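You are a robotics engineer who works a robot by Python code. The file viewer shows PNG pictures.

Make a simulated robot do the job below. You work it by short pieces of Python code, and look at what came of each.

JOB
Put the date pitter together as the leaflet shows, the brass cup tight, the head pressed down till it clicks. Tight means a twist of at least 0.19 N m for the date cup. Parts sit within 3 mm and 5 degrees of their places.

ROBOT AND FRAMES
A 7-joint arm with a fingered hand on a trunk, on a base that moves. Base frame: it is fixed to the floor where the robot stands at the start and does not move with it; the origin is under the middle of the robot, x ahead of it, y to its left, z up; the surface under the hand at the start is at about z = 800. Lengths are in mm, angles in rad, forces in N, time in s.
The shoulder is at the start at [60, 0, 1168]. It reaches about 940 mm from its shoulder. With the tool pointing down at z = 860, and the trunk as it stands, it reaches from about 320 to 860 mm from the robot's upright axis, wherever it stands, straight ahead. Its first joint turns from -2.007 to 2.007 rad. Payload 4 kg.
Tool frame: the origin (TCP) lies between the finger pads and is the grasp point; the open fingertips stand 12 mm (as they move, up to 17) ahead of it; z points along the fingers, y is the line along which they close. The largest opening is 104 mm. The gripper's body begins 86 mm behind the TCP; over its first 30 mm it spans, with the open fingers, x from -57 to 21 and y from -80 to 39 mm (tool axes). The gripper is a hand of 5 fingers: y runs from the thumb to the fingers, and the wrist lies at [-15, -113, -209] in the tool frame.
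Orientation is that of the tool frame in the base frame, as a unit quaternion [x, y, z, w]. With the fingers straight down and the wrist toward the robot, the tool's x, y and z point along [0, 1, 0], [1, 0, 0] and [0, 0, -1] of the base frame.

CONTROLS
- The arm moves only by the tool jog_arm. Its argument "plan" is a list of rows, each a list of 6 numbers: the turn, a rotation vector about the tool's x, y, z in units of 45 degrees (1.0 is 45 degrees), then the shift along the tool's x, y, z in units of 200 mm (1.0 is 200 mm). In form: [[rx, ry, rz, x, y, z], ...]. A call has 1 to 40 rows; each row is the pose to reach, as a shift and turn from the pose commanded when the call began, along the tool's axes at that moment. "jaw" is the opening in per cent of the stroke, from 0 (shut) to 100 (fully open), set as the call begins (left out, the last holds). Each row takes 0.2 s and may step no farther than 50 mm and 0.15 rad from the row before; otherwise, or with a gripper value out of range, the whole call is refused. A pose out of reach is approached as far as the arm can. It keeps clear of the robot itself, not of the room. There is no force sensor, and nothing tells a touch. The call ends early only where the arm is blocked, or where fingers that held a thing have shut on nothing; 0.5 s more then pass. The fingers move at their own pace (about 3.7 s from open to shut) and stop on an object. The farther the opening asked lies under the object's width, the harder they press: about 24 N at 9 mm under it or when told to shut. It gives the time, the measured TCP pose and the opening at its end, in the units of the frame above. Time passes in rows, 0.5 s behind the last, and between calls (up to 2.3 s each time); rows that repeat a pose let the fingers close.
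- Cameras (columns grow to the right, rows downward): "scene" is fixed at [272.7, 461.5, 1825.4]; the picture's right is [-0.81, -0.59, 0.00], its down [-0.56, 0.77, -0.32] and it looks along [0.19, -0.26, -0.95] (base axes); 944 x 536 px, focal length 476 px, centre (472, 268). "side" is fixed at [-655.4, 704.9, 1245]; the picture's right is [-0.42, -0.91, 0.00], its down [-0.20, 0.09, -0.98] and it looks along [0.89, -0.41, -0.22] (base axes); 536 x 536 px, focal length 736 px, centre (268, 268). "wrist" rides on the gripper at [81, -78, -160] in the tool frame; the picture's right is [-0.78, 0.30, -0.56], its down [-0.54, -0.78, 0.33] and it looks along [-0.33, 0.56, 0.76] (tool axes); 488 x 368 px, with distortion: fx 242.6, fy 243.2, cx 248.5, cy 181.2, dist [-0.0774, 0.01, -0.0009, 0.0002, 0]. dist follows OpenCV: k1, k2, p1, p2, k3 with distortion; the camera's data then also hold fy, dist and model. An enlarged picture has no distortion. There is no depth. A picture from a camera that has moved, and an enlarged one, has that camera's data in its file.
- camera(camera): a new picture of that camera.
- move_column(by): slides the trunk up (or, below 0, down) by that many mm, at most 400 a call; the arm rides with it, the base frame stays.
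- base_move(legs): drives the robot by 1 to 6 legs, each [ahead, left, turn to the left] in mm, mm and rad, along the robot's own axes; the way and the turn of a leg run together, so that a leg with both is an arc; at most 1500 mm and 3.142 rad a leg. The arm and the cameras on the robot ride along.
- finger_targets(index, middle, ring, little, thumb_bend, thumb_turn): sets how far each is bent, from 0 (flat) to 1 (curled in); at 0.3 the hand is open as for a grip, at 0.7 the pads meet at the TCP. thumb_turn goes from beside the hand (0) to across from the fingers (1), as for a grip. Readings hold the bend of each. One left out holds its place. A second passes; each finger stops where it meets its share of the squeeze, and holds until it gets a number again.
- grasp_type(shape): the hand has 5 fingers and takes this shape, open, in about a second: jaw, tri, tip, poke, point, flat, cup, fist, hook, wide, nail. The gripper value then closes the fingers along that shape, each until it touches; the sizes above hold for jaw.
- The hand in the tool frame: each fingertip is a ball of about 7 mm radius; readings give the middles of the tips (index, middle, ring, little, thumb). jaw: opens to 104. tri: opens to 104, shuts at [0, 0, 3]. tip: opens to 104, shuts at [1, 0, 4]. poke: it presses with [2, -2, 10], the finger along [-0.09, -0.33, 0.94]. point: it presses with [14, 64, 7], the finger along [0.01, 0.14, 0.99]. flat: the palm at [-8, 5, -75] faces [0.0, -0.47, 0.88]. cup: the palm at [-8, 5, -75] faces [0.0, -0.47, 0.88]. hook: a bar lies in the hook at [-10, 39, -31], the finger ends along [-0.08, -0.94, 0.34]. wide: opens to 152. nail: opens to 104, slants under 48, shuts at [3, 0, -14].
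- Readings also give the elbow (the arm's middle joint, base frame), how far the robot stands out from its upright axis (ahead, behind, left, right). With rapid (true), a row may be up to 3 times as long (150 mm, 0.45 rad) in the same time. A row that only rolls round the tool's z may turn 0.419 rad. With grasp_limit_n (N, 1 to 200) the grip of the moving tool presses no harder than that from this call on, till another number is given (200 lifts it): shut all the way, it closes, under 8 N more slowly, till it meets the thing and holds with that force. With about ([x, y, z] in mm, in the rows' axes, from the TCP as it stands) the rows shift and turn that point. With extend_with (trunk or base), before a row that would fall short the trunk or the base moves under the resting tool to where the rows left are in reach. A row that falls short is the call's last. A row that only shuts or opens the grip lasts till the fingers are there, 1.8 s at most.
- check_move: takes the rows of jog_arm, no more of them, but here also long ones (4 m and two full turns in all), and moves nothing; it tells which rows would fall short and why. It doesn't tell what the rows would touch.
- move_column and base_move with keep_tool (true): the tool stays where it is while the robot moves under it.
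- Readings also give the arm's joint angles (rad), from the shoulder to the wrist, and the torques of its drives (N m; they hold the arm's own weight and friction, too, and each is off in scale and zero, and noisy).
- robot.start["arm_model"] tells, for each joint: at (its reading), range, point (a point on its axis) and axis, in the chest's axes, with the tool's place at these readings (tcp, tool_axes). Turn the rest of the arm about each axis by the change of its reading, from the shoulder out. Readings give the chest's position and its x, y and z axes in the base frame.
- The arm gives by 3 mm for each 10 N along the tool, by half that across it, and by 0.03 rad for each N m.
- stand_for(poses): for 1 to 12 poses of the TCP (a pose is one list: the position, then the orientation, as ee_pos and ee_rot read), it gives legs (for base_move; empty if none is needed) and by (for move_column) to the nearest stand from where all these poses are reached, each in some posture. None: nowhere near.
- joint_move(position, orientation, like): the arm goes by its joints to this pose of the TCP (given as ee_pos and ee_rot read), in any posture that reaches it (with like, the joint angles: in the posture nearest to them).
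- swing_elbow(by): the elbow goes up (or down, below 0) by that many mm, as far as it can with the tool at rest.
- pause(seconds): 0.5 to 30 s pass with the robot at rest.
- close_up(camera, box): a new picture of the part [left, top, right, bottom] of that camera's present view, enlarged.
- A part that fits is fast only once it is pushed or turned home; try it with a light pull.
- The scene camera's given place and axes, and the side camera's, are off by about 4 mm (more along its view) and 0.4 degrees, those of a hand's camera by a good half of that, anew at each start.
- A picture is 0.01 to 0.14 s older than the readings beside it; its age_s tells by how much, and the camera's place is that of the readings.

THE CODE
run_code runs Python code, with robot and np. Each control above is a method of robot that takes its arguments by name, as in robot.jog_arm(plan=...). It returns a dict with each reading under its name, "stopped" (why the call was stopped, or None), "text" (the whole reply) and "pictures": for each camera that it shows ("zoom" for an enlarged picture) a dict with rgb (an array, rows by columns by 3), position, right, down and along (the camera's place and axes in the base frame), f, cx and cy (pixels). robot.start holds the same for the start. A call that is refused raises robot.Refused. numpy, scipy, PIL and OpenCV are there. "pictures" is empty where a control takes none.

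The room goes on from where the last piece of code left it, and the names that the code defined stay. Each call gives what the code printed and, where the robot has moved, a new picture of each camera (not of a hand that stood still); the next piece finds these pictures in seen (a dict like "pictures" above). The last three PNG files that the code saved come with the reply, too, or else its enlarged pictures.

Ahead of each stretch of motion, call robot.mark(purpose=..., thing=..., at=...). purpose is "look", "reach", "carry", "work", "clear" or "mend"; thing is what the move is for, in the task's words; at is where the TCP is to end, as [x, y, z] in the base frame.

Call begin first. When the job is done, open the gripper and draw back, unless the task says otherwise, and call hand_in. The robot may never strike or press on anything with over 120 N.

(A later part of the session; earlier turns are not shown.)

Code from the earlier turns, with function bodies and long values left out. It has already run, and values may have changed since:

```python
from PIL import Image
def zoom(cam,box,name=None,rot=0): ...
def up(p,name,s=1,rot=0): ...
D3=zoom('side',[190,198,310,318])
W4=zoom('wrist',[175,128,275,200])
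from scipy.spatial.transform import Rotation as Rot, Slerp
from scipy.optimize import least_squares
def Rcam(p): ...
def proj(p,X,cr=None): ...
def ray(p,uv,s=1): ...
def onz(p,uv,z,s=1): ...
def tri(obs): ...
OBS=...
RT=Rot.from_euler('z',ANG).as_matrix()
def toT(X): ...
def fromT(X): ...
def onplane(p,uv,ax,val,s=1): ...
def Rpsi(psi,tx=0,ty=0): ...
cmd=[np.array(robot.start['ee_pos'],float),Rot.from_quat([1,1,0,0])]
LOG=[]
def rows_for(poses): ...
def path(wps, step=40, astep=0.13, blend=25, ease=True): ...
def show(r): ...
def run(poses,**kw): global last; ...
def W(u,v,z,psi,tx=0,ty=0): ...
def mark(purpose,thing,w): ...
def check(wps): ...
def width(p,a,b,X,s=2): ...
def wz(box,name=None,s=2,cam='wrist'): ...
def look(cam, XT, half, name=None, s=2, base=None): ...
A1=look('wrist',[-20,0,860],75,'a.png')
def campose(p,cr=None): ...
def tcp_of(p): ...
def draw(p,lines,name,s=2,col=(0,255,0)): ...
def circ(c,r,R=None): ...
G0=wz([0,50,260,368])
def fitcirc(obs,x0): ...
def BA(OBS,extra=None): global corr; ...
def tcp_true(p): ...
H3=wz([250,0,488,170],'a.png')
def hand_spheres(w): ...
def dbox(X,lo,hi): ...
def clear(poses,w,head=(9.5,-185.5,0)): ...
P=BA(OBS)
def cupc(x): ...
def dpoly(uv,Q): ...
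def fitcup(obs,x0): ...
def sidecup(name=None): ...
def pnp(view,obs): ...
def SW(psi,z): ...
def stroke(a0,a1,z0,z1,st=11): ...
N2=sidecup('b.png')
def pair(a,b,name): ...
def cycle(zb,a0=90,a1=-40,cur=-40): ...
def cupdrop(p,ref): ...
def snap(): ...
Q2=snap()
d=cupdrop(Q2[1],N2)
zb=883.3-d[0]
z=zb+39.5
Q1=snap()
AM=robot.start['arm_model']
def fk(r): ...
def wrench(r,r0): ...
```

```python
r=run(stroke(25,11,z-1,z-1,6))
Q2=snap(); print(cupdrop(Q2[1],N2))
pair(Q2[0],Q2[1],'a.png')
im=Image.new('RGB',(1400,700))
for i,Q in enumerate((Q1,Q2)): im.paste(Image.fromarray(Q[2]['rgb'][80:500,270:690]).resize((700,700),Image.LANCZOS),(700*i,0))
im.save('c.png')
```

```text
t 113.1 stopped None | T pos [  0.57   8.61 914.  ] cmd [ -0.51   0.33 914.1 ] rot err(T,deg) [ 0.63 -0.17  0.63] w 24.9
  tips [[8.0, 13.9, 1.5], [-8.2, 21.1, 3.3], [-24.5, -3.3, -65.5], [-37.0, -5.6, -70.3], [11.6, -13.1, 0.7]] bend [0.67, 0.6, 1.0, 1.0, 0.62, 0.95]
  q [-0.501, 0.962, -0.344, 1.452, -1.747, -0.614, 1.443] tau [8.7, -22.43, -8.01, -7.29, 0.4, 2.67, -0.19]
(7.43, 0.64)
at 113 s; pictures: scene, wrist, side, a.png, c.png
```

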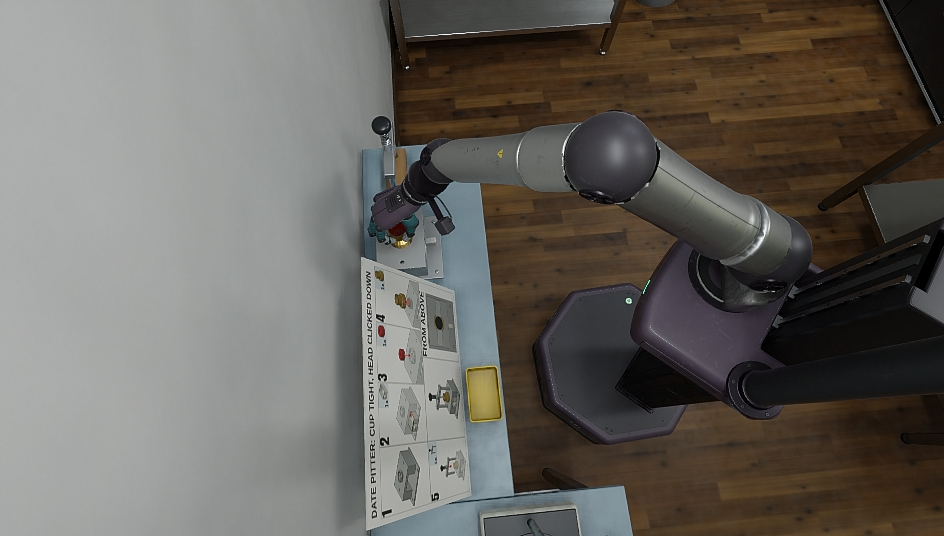

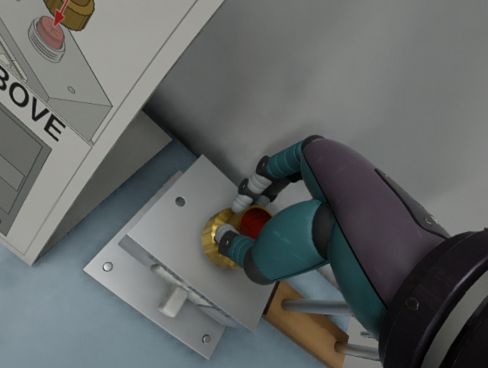

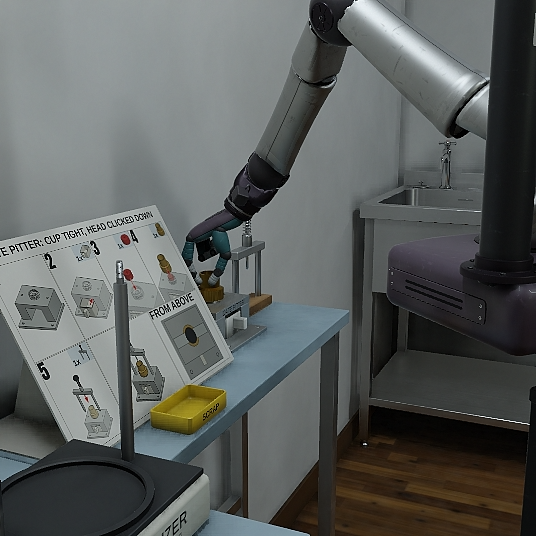

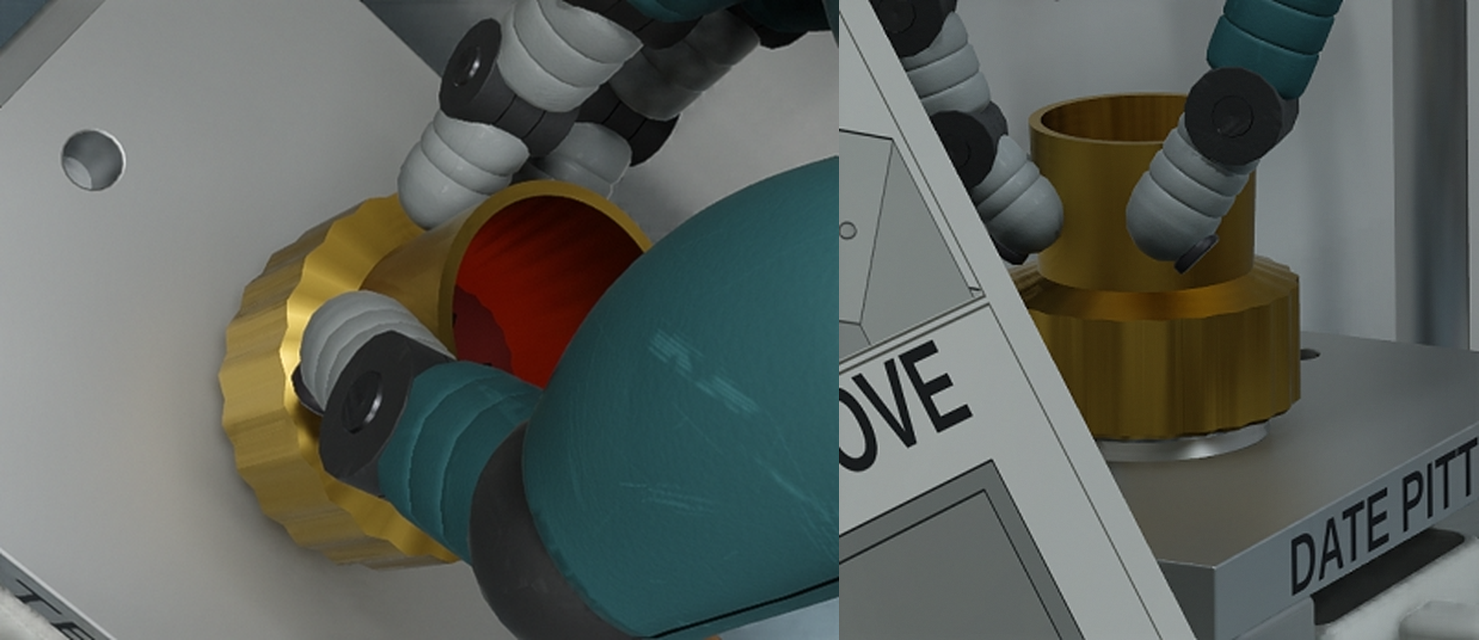

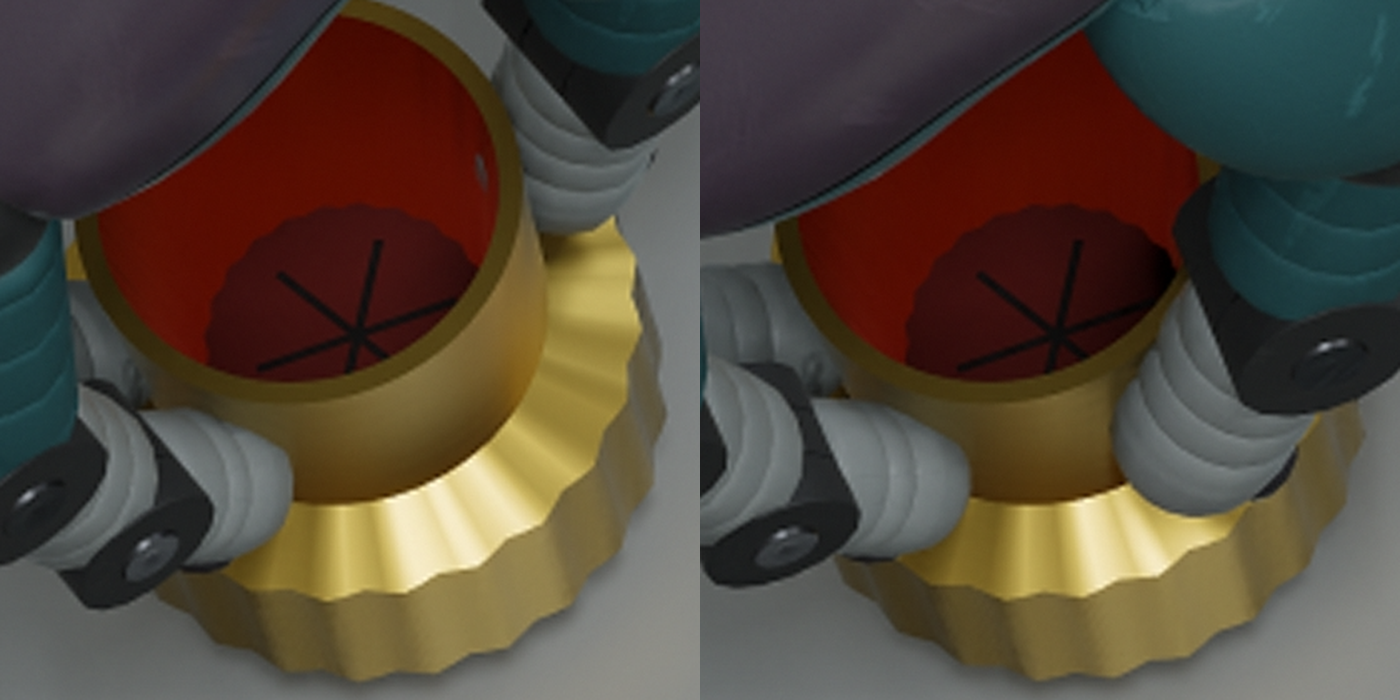

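```python
print(wrench(LOG[-1][2],LOG[-5][2]))
mark('clear','brass cup',SW(11,950))
r=run([tuple(cmd)],jaw=52)
print(wrench(LOG[-2][2],LOG[-1][2]))
Q3=snap(); print(cupdrop(Q3[1],N2))
im=Image.new('RGB',(1400,700))
for i,Q in enumerate((Q2,Q3)): im.paste(Image.fromarray(Q[2]['rgb'][80:500,270:690]).resize((700,700),Image.LANCZOS),(700*i,0))
im.save('c.png')
HC=toT(P['knob']); print('knob',HC,'wood',toT(P['wFL']),toT(P['wFR']),toT(P['wBL']))
print('post L base',toT(onz(G0,(458,128),819.5,2)),toT(onz(A1,(604,110),819.5,2)),toT(onz(W4,(167,546),819.5,2)),'post R base',toT(onz(W4,(546,501),819.5,2)))
for n,uv in {'knob top':(507,47),'knob bottom':(507,146),'boss top':(508,332),'bar top':(509,425),'pin tip':(510,637)}.items(): print(n,onplane(D3,uv,1,HC[1],2))
for uv in [(356,178),(292,240),(701,580),(630,612)]: print(onplane(H3,uv,0,HC[0]-12,2))
for uv in [(338,482),(430,486),(340,551),(432,560)]: print(onplane(D3,uv,1,HC[1]+69,2))
```

```text
(array([  4.22, -15.19,  -1.8 ,   0.82,   0.73,   0.37]), array([2.72, 0.99, 1.52, 0.31, 0.58, 0.27]))
t 114.6 stopped None | T pos [  0.21   0.79 914.5 ] cmd [ -0.51   0.33 914.1 ] rot err(T,deg) [-0.11  0.2   0.01] w 54.6
  tips [[8.9, 34.2, 4.4], [-7.6, 33.8, 4.7], [-25.5, -7.4, -55.7], [-36.5, -7.7, -62.3], [0.5, -35.6, 2.9]] bend [0.49, 0.49, 0.95, 0.97, 0.49, 1.0]
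  q [-0.503, 0.962, -0.354, 1.45, -1.754, -0.609, 1.454] tau [0.62, -20.29, -1.97, -5.69, 0.58, -0.32, 0.06]
(array([ -0.58, -12.78,   1.96,   0.08,  -0.13,  -0.21]), array([2.72, 0.99, 1.52, 0.31, 0.58, 0.27]))
(7.48, 0.7)
knob [   9.7  -184.94 1020.59] wood [ -15.76 -109.84  819.99] [ -15.08 -258.91  819.94] [  33.92 -110.5   819.99]
post L base [  10.4  -134.93  819.5 ] [  11.31 -133.49  819.5 ] [  10.91 -131.22  819.5 ] post R base [  10.35 -241.86  819.5 ]
knob top [   9.51 -184.94 1032.6 ]
knob bottom [   9.71 -184.94 1009.33]
boss top [   9.84 -184.94  965.18]
bar top [   9.77 -184.94  942.91]
pin tip [   9.96 -184.94  891.56]
[  -2.3  -118.6   940.89]
[  -2.3  -118.66  925.43]
[  -2.3  -249.28  941.59]
[  -2.3  -249.96  925.55]
[  19.89 -115.94  941.32]
[  -3.41 -115.94  942.3 ]
[  19.63 -115.94  925.3 ]
[  -3.71 -115.94  925.22]
at 115 s; pictures: scene, wrist, side, c.png
```

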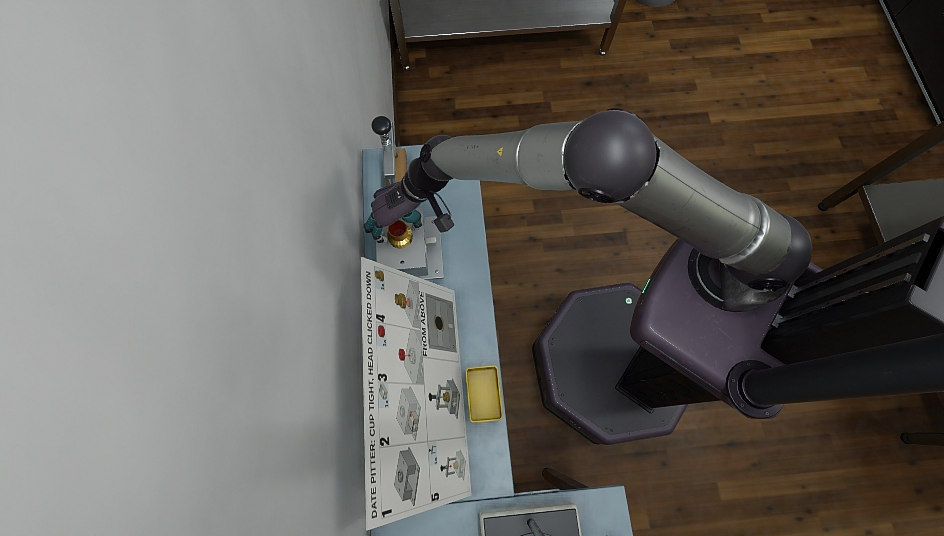

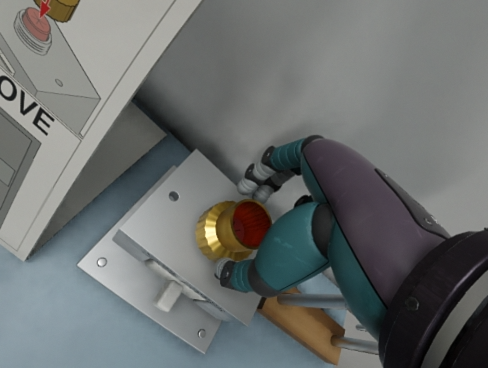

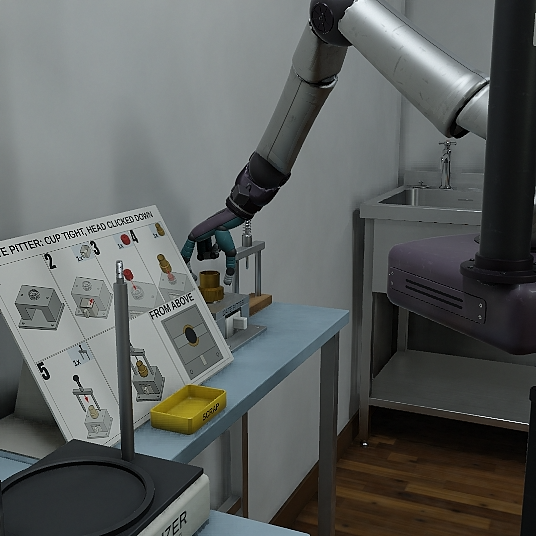

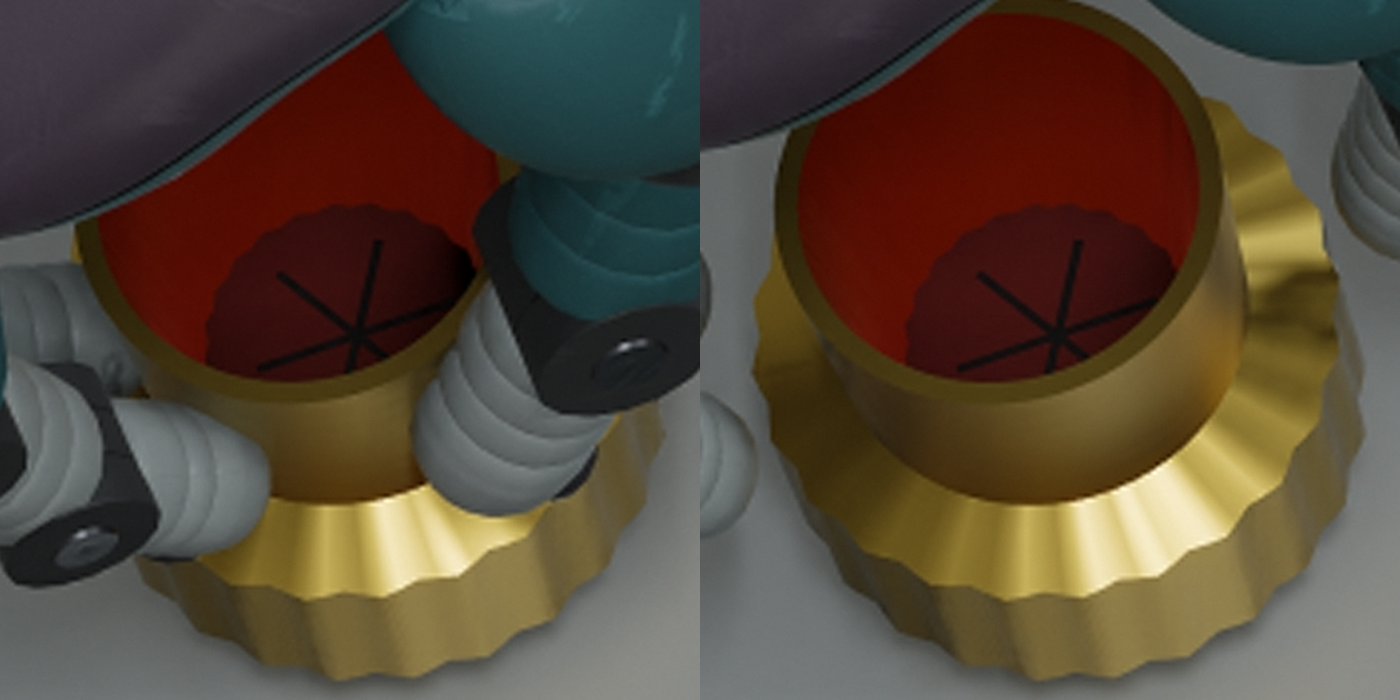

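```python
pp=path([W(-0.5,0,950,10),W(0,-60,1072,3),W(9.7,-185,1072,0),W(9.7,-185,1052,0)],step=38,blend=30)
c=clear(pp,56); print(len(pp),c)
if min(c.values())>8:
    mark('reach','head',W(9.7,-185,1024,0))
    r=run(pp)
    R1=look('wrist',[9.7,-185,1020],45,'a.png'); R2=look('side',[9.7,-185,1035],50,'b.png'); print(tcp_of(R1))
    R0=wz([0,100,290,368],'c.png'); R0['view']=R1['view']='v14'
```

```text
11 {'leaflet': 75, 'wall': 22, 'base': 47, 'bar': 73, 'knob': 15, 'stem': 38}
t 117.3 stopped None | T pos [   8.57 -183.18 1051.8 ] cmd [   9.7 -185.  1052. ] rot err(T,deg) [ 0.01  0.26 -0.1 ] w 54.6
  tips [[8.9, 34.2, 4.4], [-7.6, 33.8, 4.7], [-25.5, -7.4, -55.7], [-35.2, -8.7, -62.3], [0.5, -35.6, 2.9]] bend [0.49, 0.49, 0.95, 0.96, 0.49, 1.0]
  q [-0.295, 1.007, -0.592, 0.953, -2.018, -0.974, 1.958] tau [1.06, -22.99, -2.43, -6.4, 0.65, 0.24, 0.05]
[   8.85 -183.69 1051.68]
at 117 s; pictures: scene, wrist, side, a.png, b.png, c.png
```

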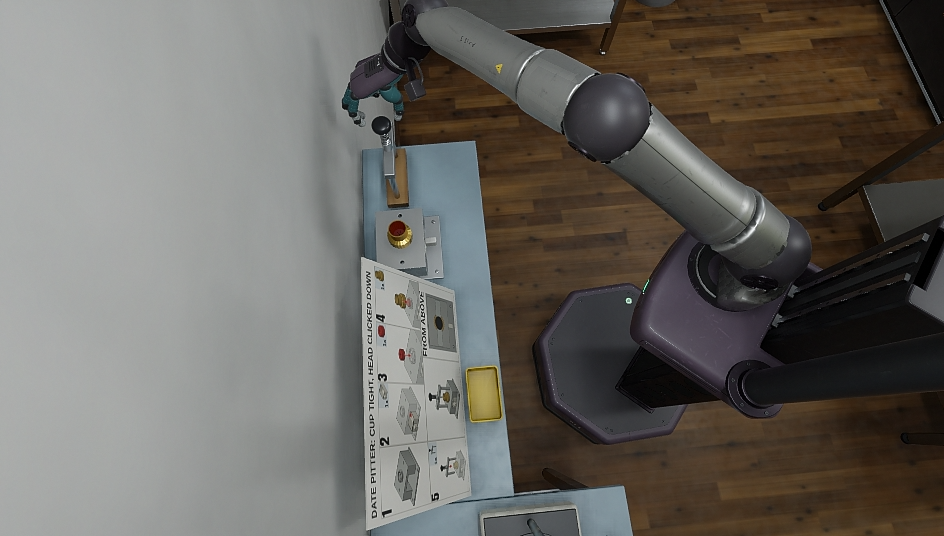

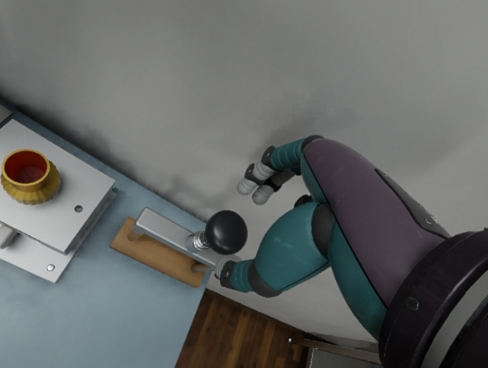

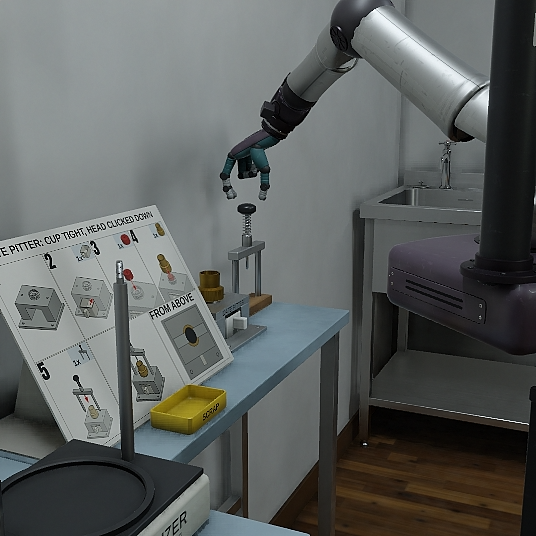

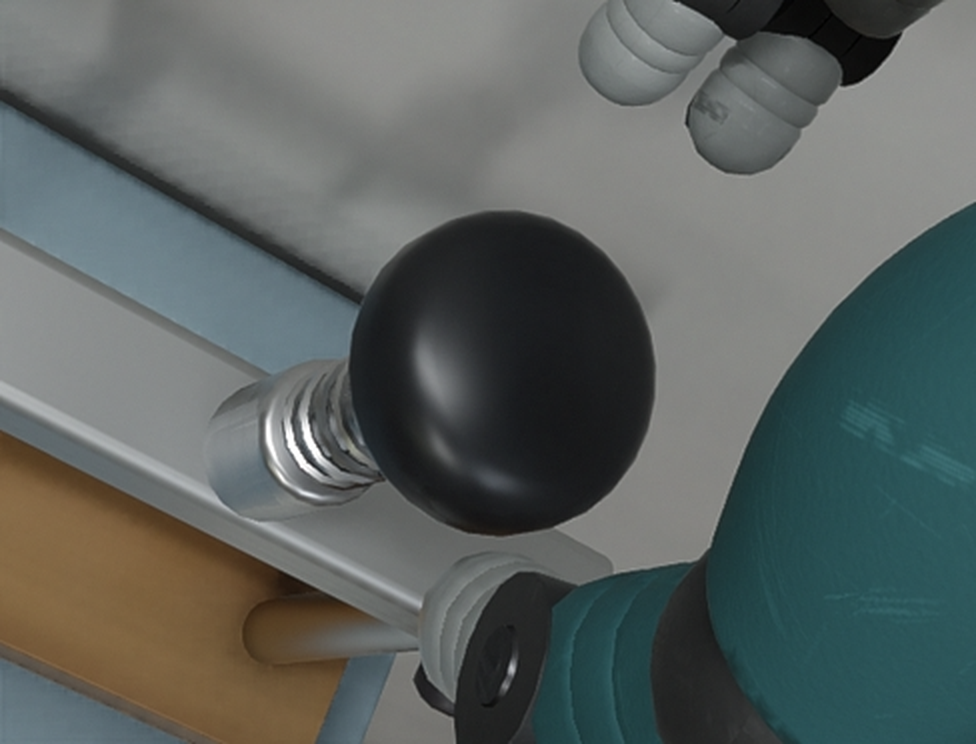

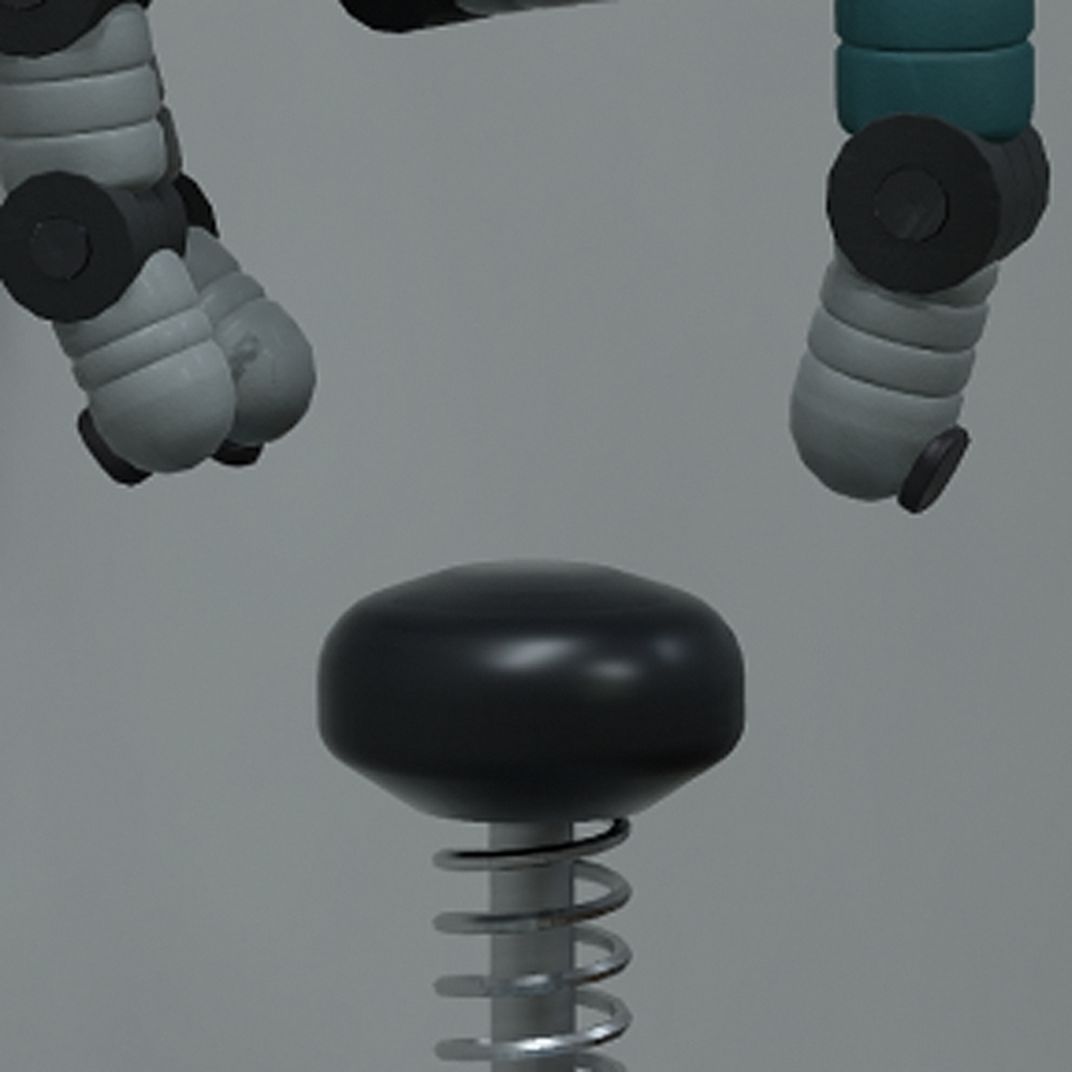

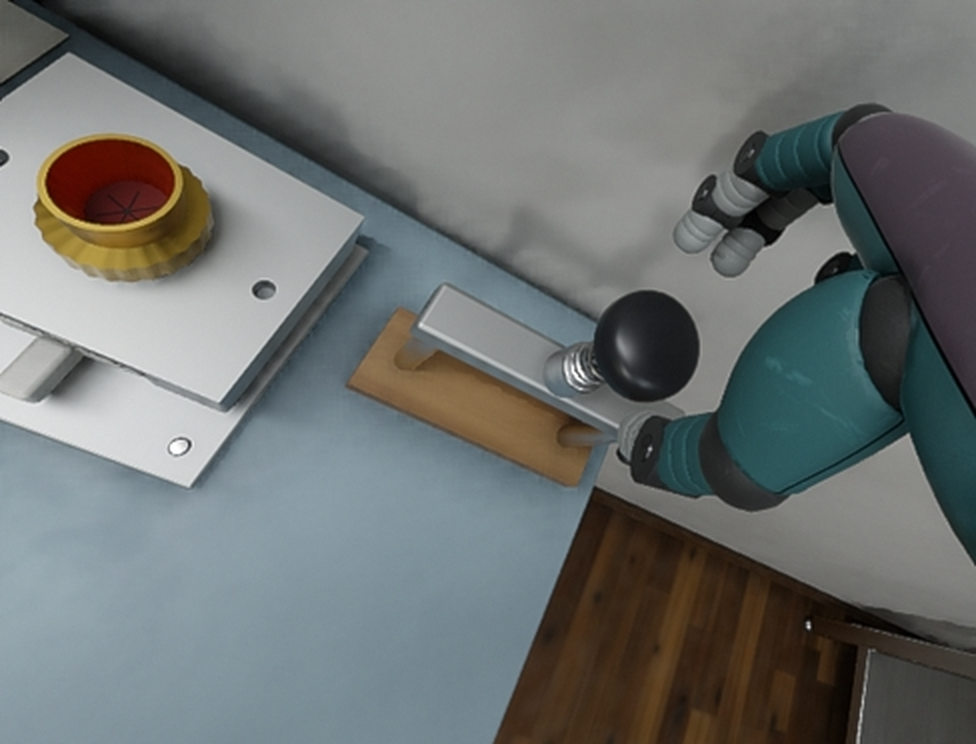

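```python
for n,uv in {'FR':(219,405),'BR':(365,216),'hR':(264,289.5),'bR':(180,446),'wFL':(360,390),'wFR':(577,487)}.items(): OBS[n].append((R0,uv,2))
OBS['knob'].append((R1,(502.5,372),2))
P=BA(OBS); CB=toT((P['hL']+P['hR'])/2); HC=toT(P['knob']); print('centre',CB,toT(P['hL']),toT(P['hR']),'knob',HC,'tcp',tcp_true(R0))
e=tcp_true(R0)-toT(cmd[0]); zk=onplane(R2,(531,705),1,HC[1],2)[2]; print(e,zk)
e=0.7*e
r=run(path([W(HC[0]-e[0]-0.2,HC[1]-e[1]+0.3,zk+3.0-e[2],0.2)],step=20))
r=run([tuple(cmd)],jaw=16)
R3=look('wrist',HC,45); R4=look('side',[9.7,-185,1035],50); pair(R3,R4,'a.png'); D3c=wz([190,198,310,318],'b.png',2,'side')
```

```text
cost 176.5414596774016 315 10.40001001954721
scene [-0.27 -0.   -0.04] [ 1.91  0.82 -9.35]
side [-0.09 -0.09  0.15] [0.45 1.24 5.12]
wrist [-0.07 -0.17  0.06] [1.2  1.02 1.98]
v9 [ 0.02 -0.03 -0.03] [ 0.69 -0.37  0.7 ]
centre [ -0.15  -0.42 868.75] [ -0.11  54.51 868.72] [ -0.2  -55.36 868.78] knob [   9.3  -184.9  1019.69] tcp [   8.91 -182.56 1051.69]
[-0.79  2.44 -0.31] 1018.3675659136684
t 118.5 stopped None | T pos [   9.17 -184.77 1021.5 ] cmd [   9.65 -186.31 1021.59] rot err(T,deg) [ 0.06  0.15 -0.3 ] w 54.6
  tips [[8.9, 34.2, 4.4], [-7.6, 33.8, 4.7], [-25.5, -7.4, -55.7], [-35.2, -8.7, -62.3], [0.5, -35.6, 2.9]] bend [0.49, 0.49, 0.95, 0.96, 0.49, 1.0]
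  q [-0.286, 1.047, -0.572, 0.965, -1.986, -0.934, 1.911] tau [1.1, -22.97, -2.54, -6.69, 0.78, 0.1, 0.08]
t 120.6 stopped None | T pos [   8.8  -184.58 1021.6 ] cmd [   9.65 -186.31 1021.59] rot err(T,deg) [-0.04  0.36 -0.2 ] w 29.0
  tips [[9.0, 21.9, 3.2], [-7.8, 22.2, 3.3], [-25.2, -5.6, -65.3], [-36.8, -5.5, -70.0], [-0.2, -24.4, 2.2]] bend [0.58, 0.58, 1.0, 1.0, 0.57, 1.0]
  q [-0.288, 1.045, -0.574, 0.967, -1.988, -0.934, 1.913] tau [0.22, -25.97, -3.12, -7.56, 1.03, 0.21, 0.1]
at 121 s; pictures: scene, wrist, side, a.png, b.png
```

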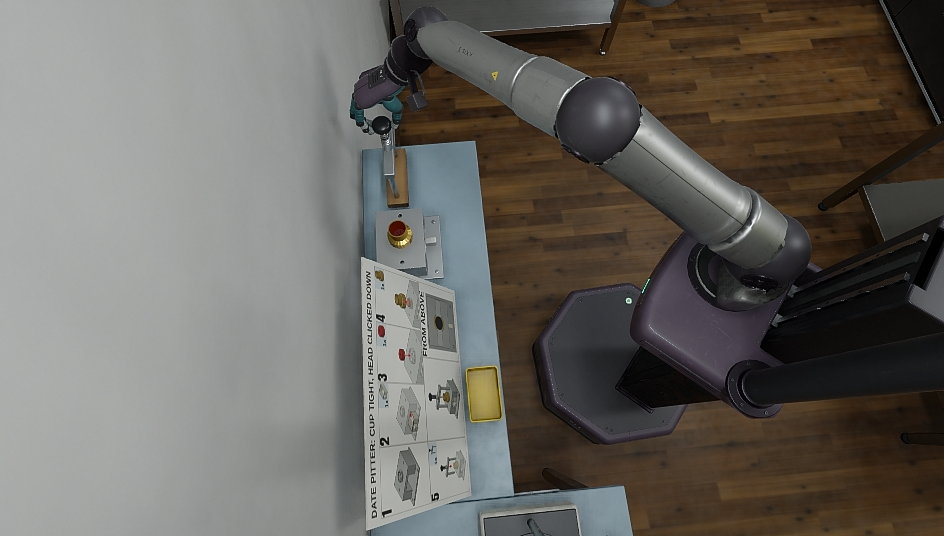

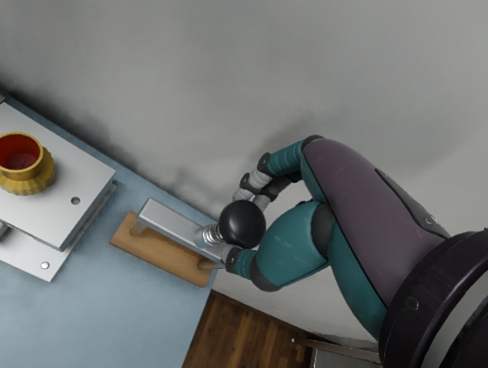

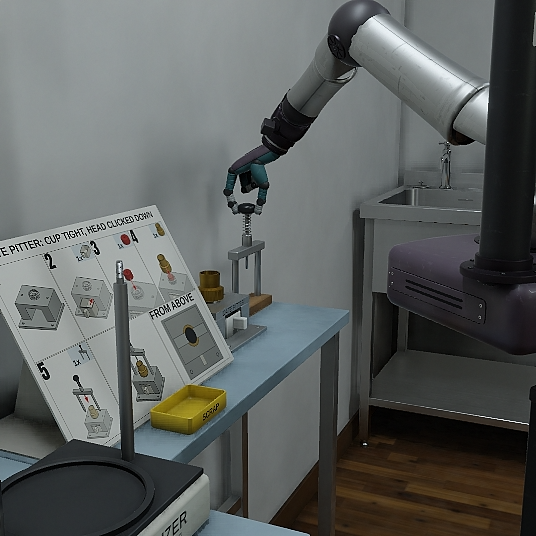

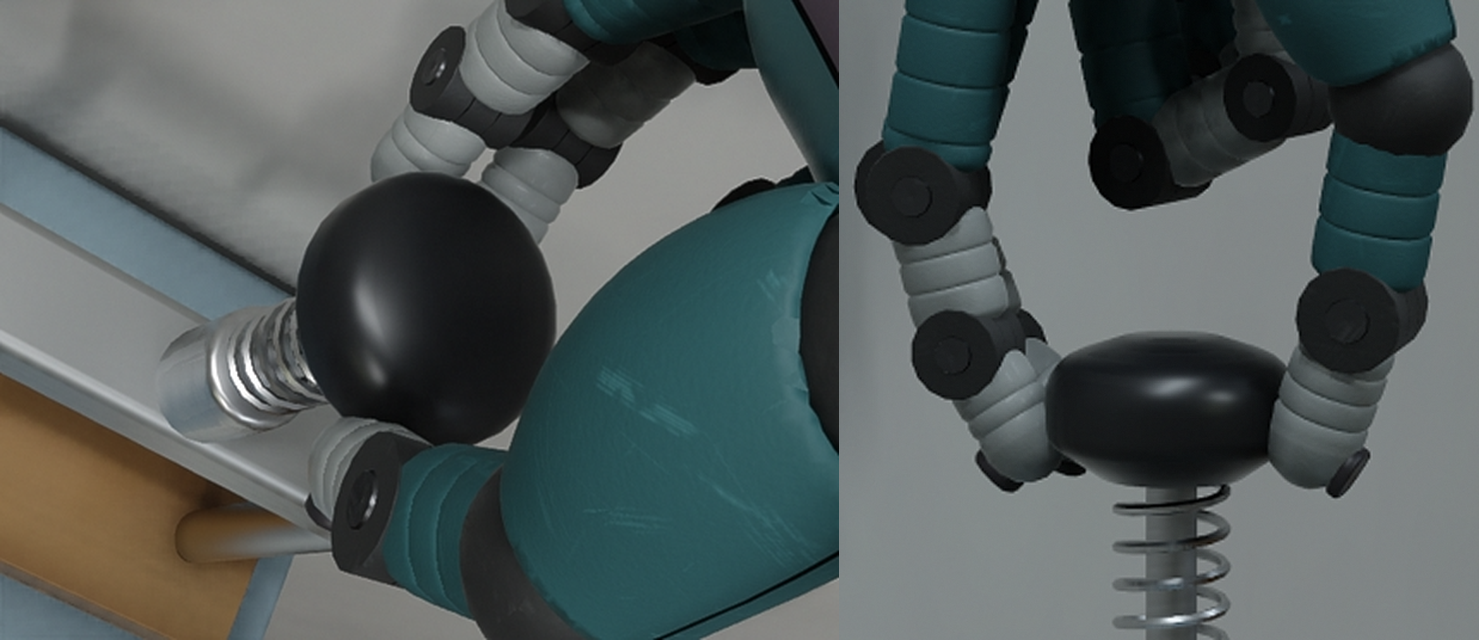

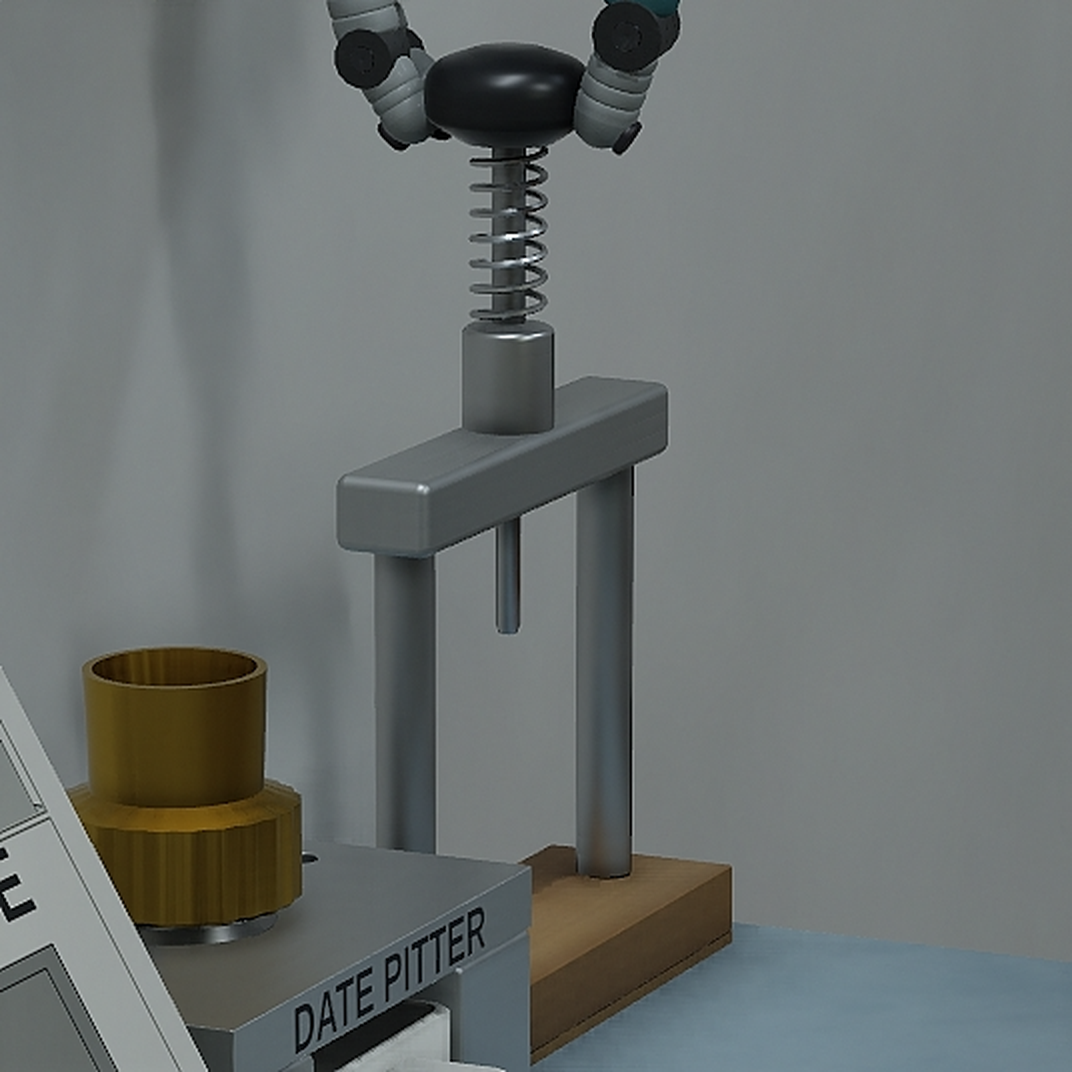

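```python
for n in ('wFL','wFR'): OBS[n]=[o for o in OBS[n] if o[0] is not R0]
P=BA(OBS); CB=toT((P['hL']+P['hR'])/2); HC=toT(P['knob']); print('centre',CB,toT(P['hL']),toT(P['hR']),'knob',HC,toT(P['wFL']))
g=toT(cmd[0])
mark('carry','head',W(0,-1,1071,0))
r=run([W(g[0],g[1],g[2]+d,0.2) for d in (3,8,15,23,31,37,40)])
T1=look('wrist',[9.5,-185,860],75,'a.png'); T2=wz([190,175,325,310],'b.png',2,'side'); T3=look('scene',[9.5,-185,930],110,'c.png',1)
```

```text
cost 91.21925933307666 311 3.231338405930554
scene [-0.32  0.06 -0.05] [  0.91  -0.26 -10.6 ]
side [-0.01 -0.09  0.13] [0.37 2.47 6.07]
wrist [-0.05 -0.1   0.02] [1.36 0.85 1.38]
v9 [ 0.04 -0.03 -0.02] [ 0.77 -0.27  0.68]
centre [ -0.13  -0.44 869.42] [ -0.1   54.53 869.38] [ -0.16 -55.41 869.46] knob [   9.48 -185.21 1020.29] [ -15.71 -110.05  819.53]
t 123.4 stopped None | T pos [   8.06 -186.32 1061.  ] cmd [   9.65 -186.31 1061.59] rot err(T,deg) [-0.15  0.06  0.32] w 23.3
  tips [[8.3, 16.7, 3.6], [-10.1, 17.7, 2.4], [-24.8, -4.4, -66.5], [-37.0, -5.3, -70.3], [-0.1, -19.6, 1.0]] bend [0.62, 0.62, 1.0, 1.0, 0.6, 1.0]
  q [-0.293, 1.002, -0.607, 0.935, -2.014, -1.0, 1.962] tau [0.36, -25.18, -2.67, -7.46, 1.14, 0.35, 0.06]
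at 123 s; pictures: scene, wrist, side, a.png, b.png, c.png
```

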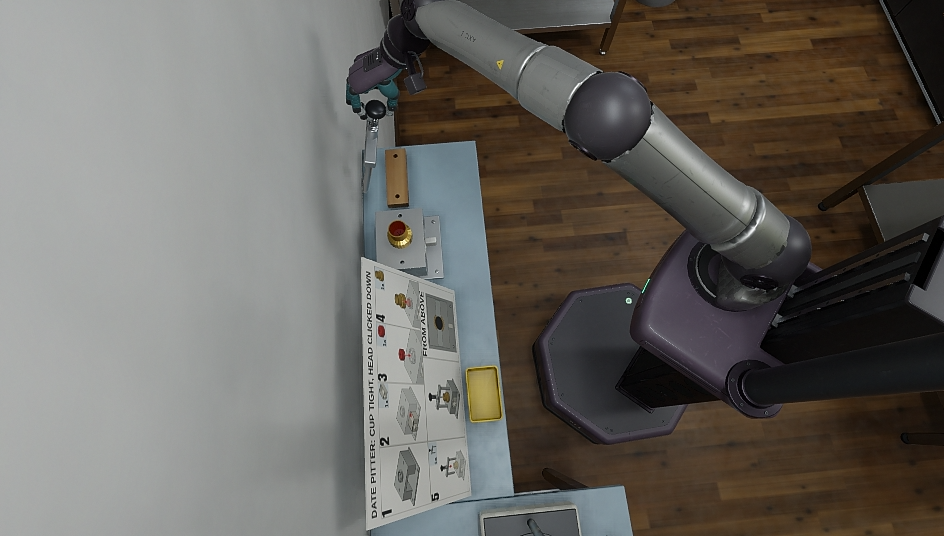

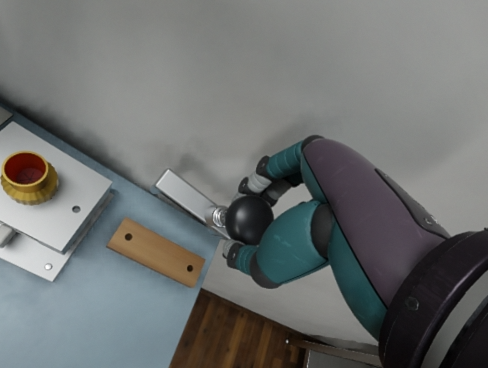

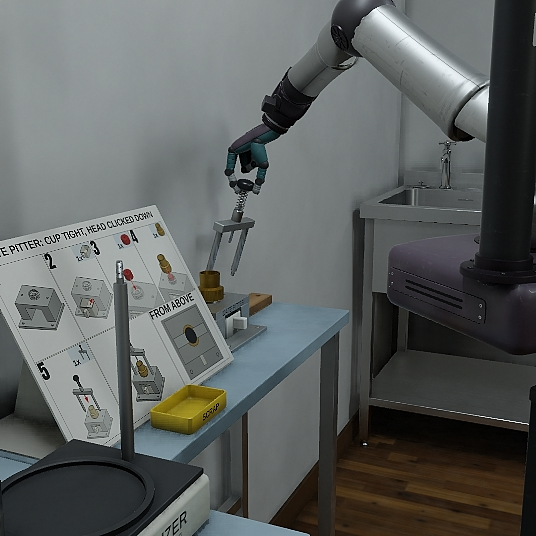

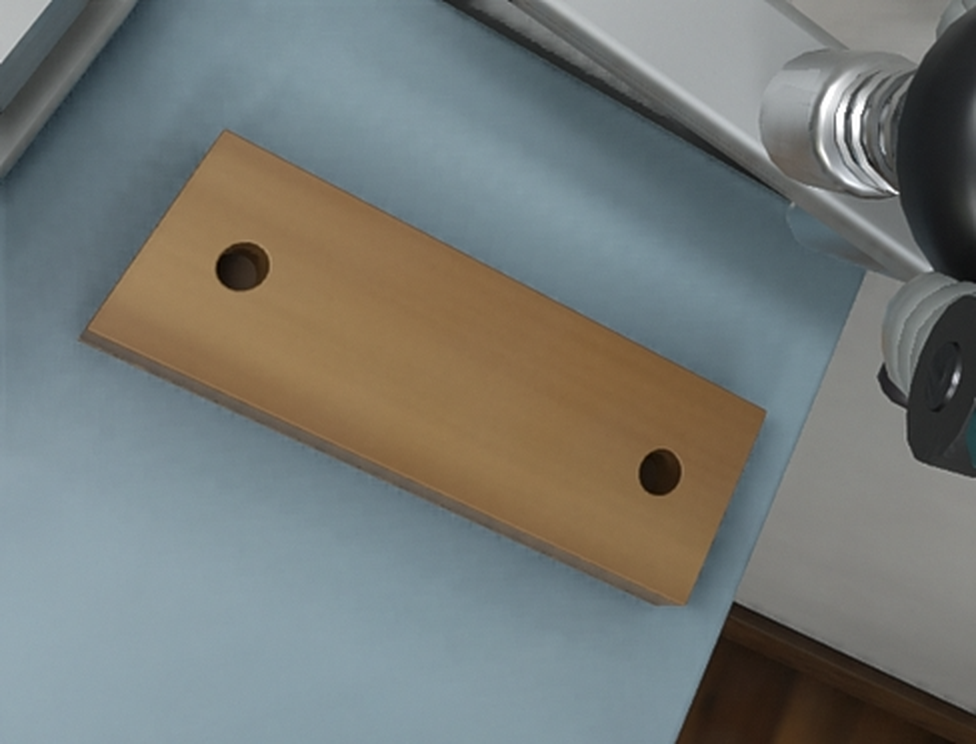

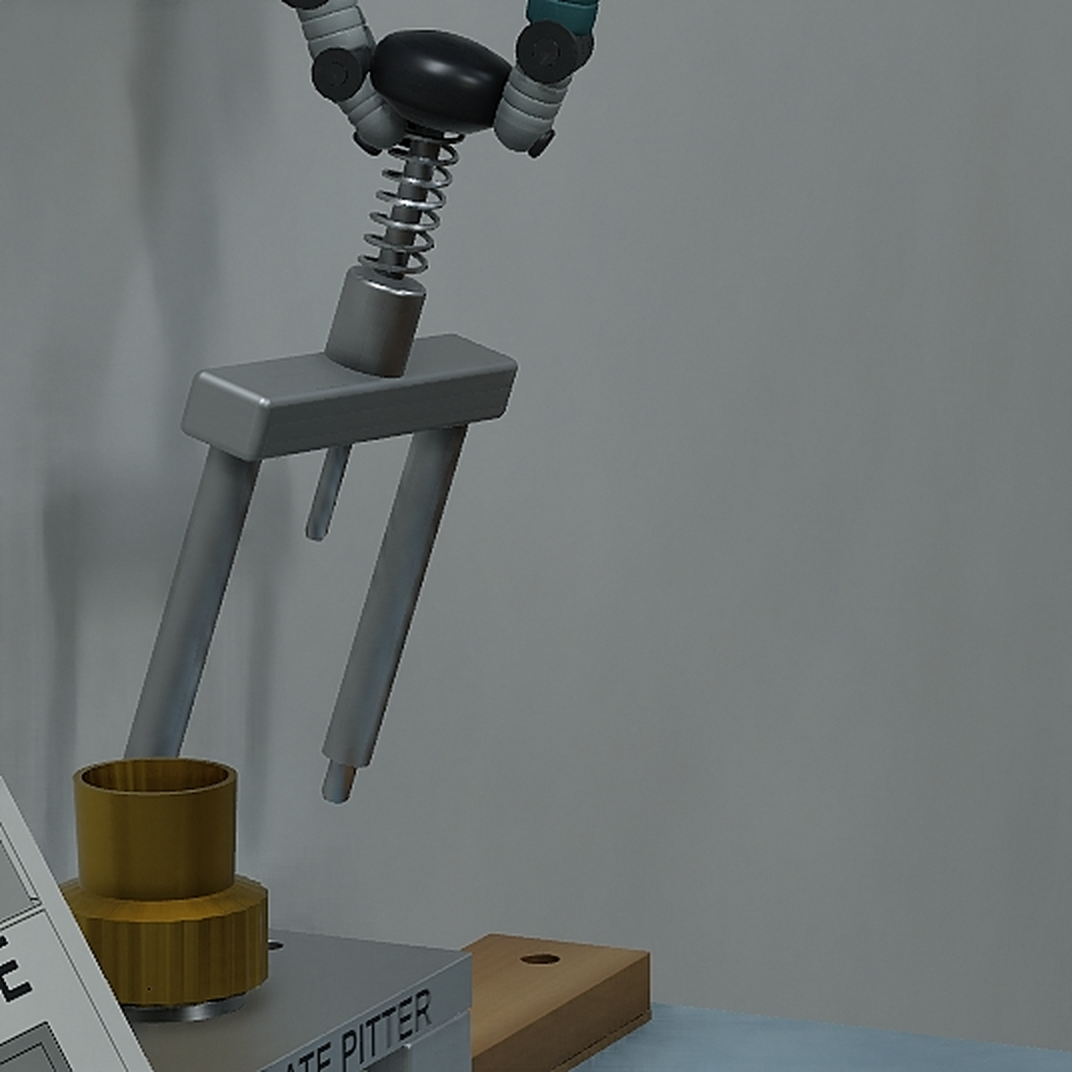

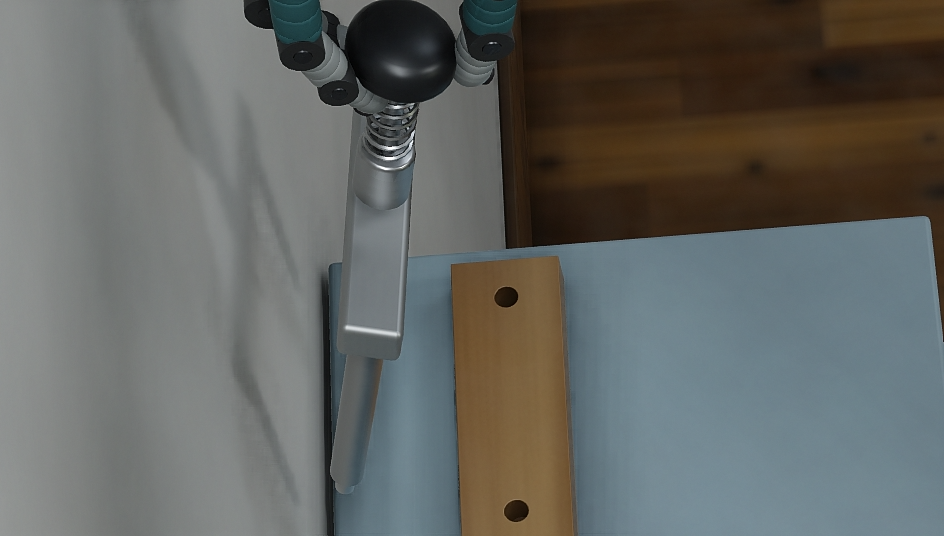

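```python
T4=wz([140,140,300,270],'a.png'); T1['view']=T4['view']='v15'
T5=wz([0,100,290,368]); T5['view']='v15'; up(T5,'b.png',2)
T6=look('side',[9.5,-185,1065],45,'c.png')
HP={'pinL':(0,55,-12),'pinR':(0,-55,-12),'shL':(0,55,0),'shR':(0,-55,0),'plunger':(0,0,72),'knob':(0,0,200.7)}
HL={'postL':((0,55,-300),(0,55,400)),'postR':((0,-55,-300),(0,-55,400)),'axis':((0,0,-300),(0,0,400))}
def hx(x,X): return Rot.from_rotvec(x[3:]).apply(np.array(X,float))+x[:3]
def fithead(obs,x0):
    def f(x):
        r=[]
        for p,s,L in obs:
            R,t=campose(p); k=((fromT(x[:3]+[0,0,80])-t)@R[:,2])/p['f']
            for n,uv in L:
                uv=np.array(uv,float)/s
                if n in HP: r+=list((proj(p,fromT(hx(x,HP[n])))-uv)*k)
                else: r.append(dpoly(uv,proj(p,fromT(hx(x,[np.array(HL[n][0])*[1,1,0.1],np.array(HL[n][1])*[1,1,0.55]]))))*k)
        return r
    s=least_squares(f,x0,loss='soft_l1',f_scale=0.3,x_scale=[1,1,1,.01,.01,.01]); print(np.round(s.fun,1)); x=s.x
    print('origin',x[:3],'rot',np.degrees(x[3:]),'pinL',hx(x,HP['pinL']),'pinR',hx(x,HP['pinR']),'knob',hx(x,HP['knob'])); return x
xh=fithead([(T2,2,[('pinR',(335,800)),('shR',(346,758)),('postR',(438,440)),('postL',(233,460)),('postL',(153,750)),('plunger',(315,540)),('knob',(443,81))]),
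 (T3,1,[('knob',(401,49)),('postL',(364.5,362)),('postL',(347,465)),('pinL',(344,485))])],np.array([75,-180,875,0,-0.3,0.]))
```

```text
[ 0.  -0.6  0.1  0.2 -0.  -0.2 -0.1 -0.3 -0.3  0.1  0.2 -0.   0.   0.4 -0.1 -0.   0.3]
origin [  69.23 -177.68  877.16] rot [  3.41 -16.43  -4.26] pinL [  76.2  -122.35  869.48] pinR [  69.09 -231.86  861.87] knob [  12.11 -187.34 1069.32]
at 123 s; pictures: a.png, b.png, c.png
```

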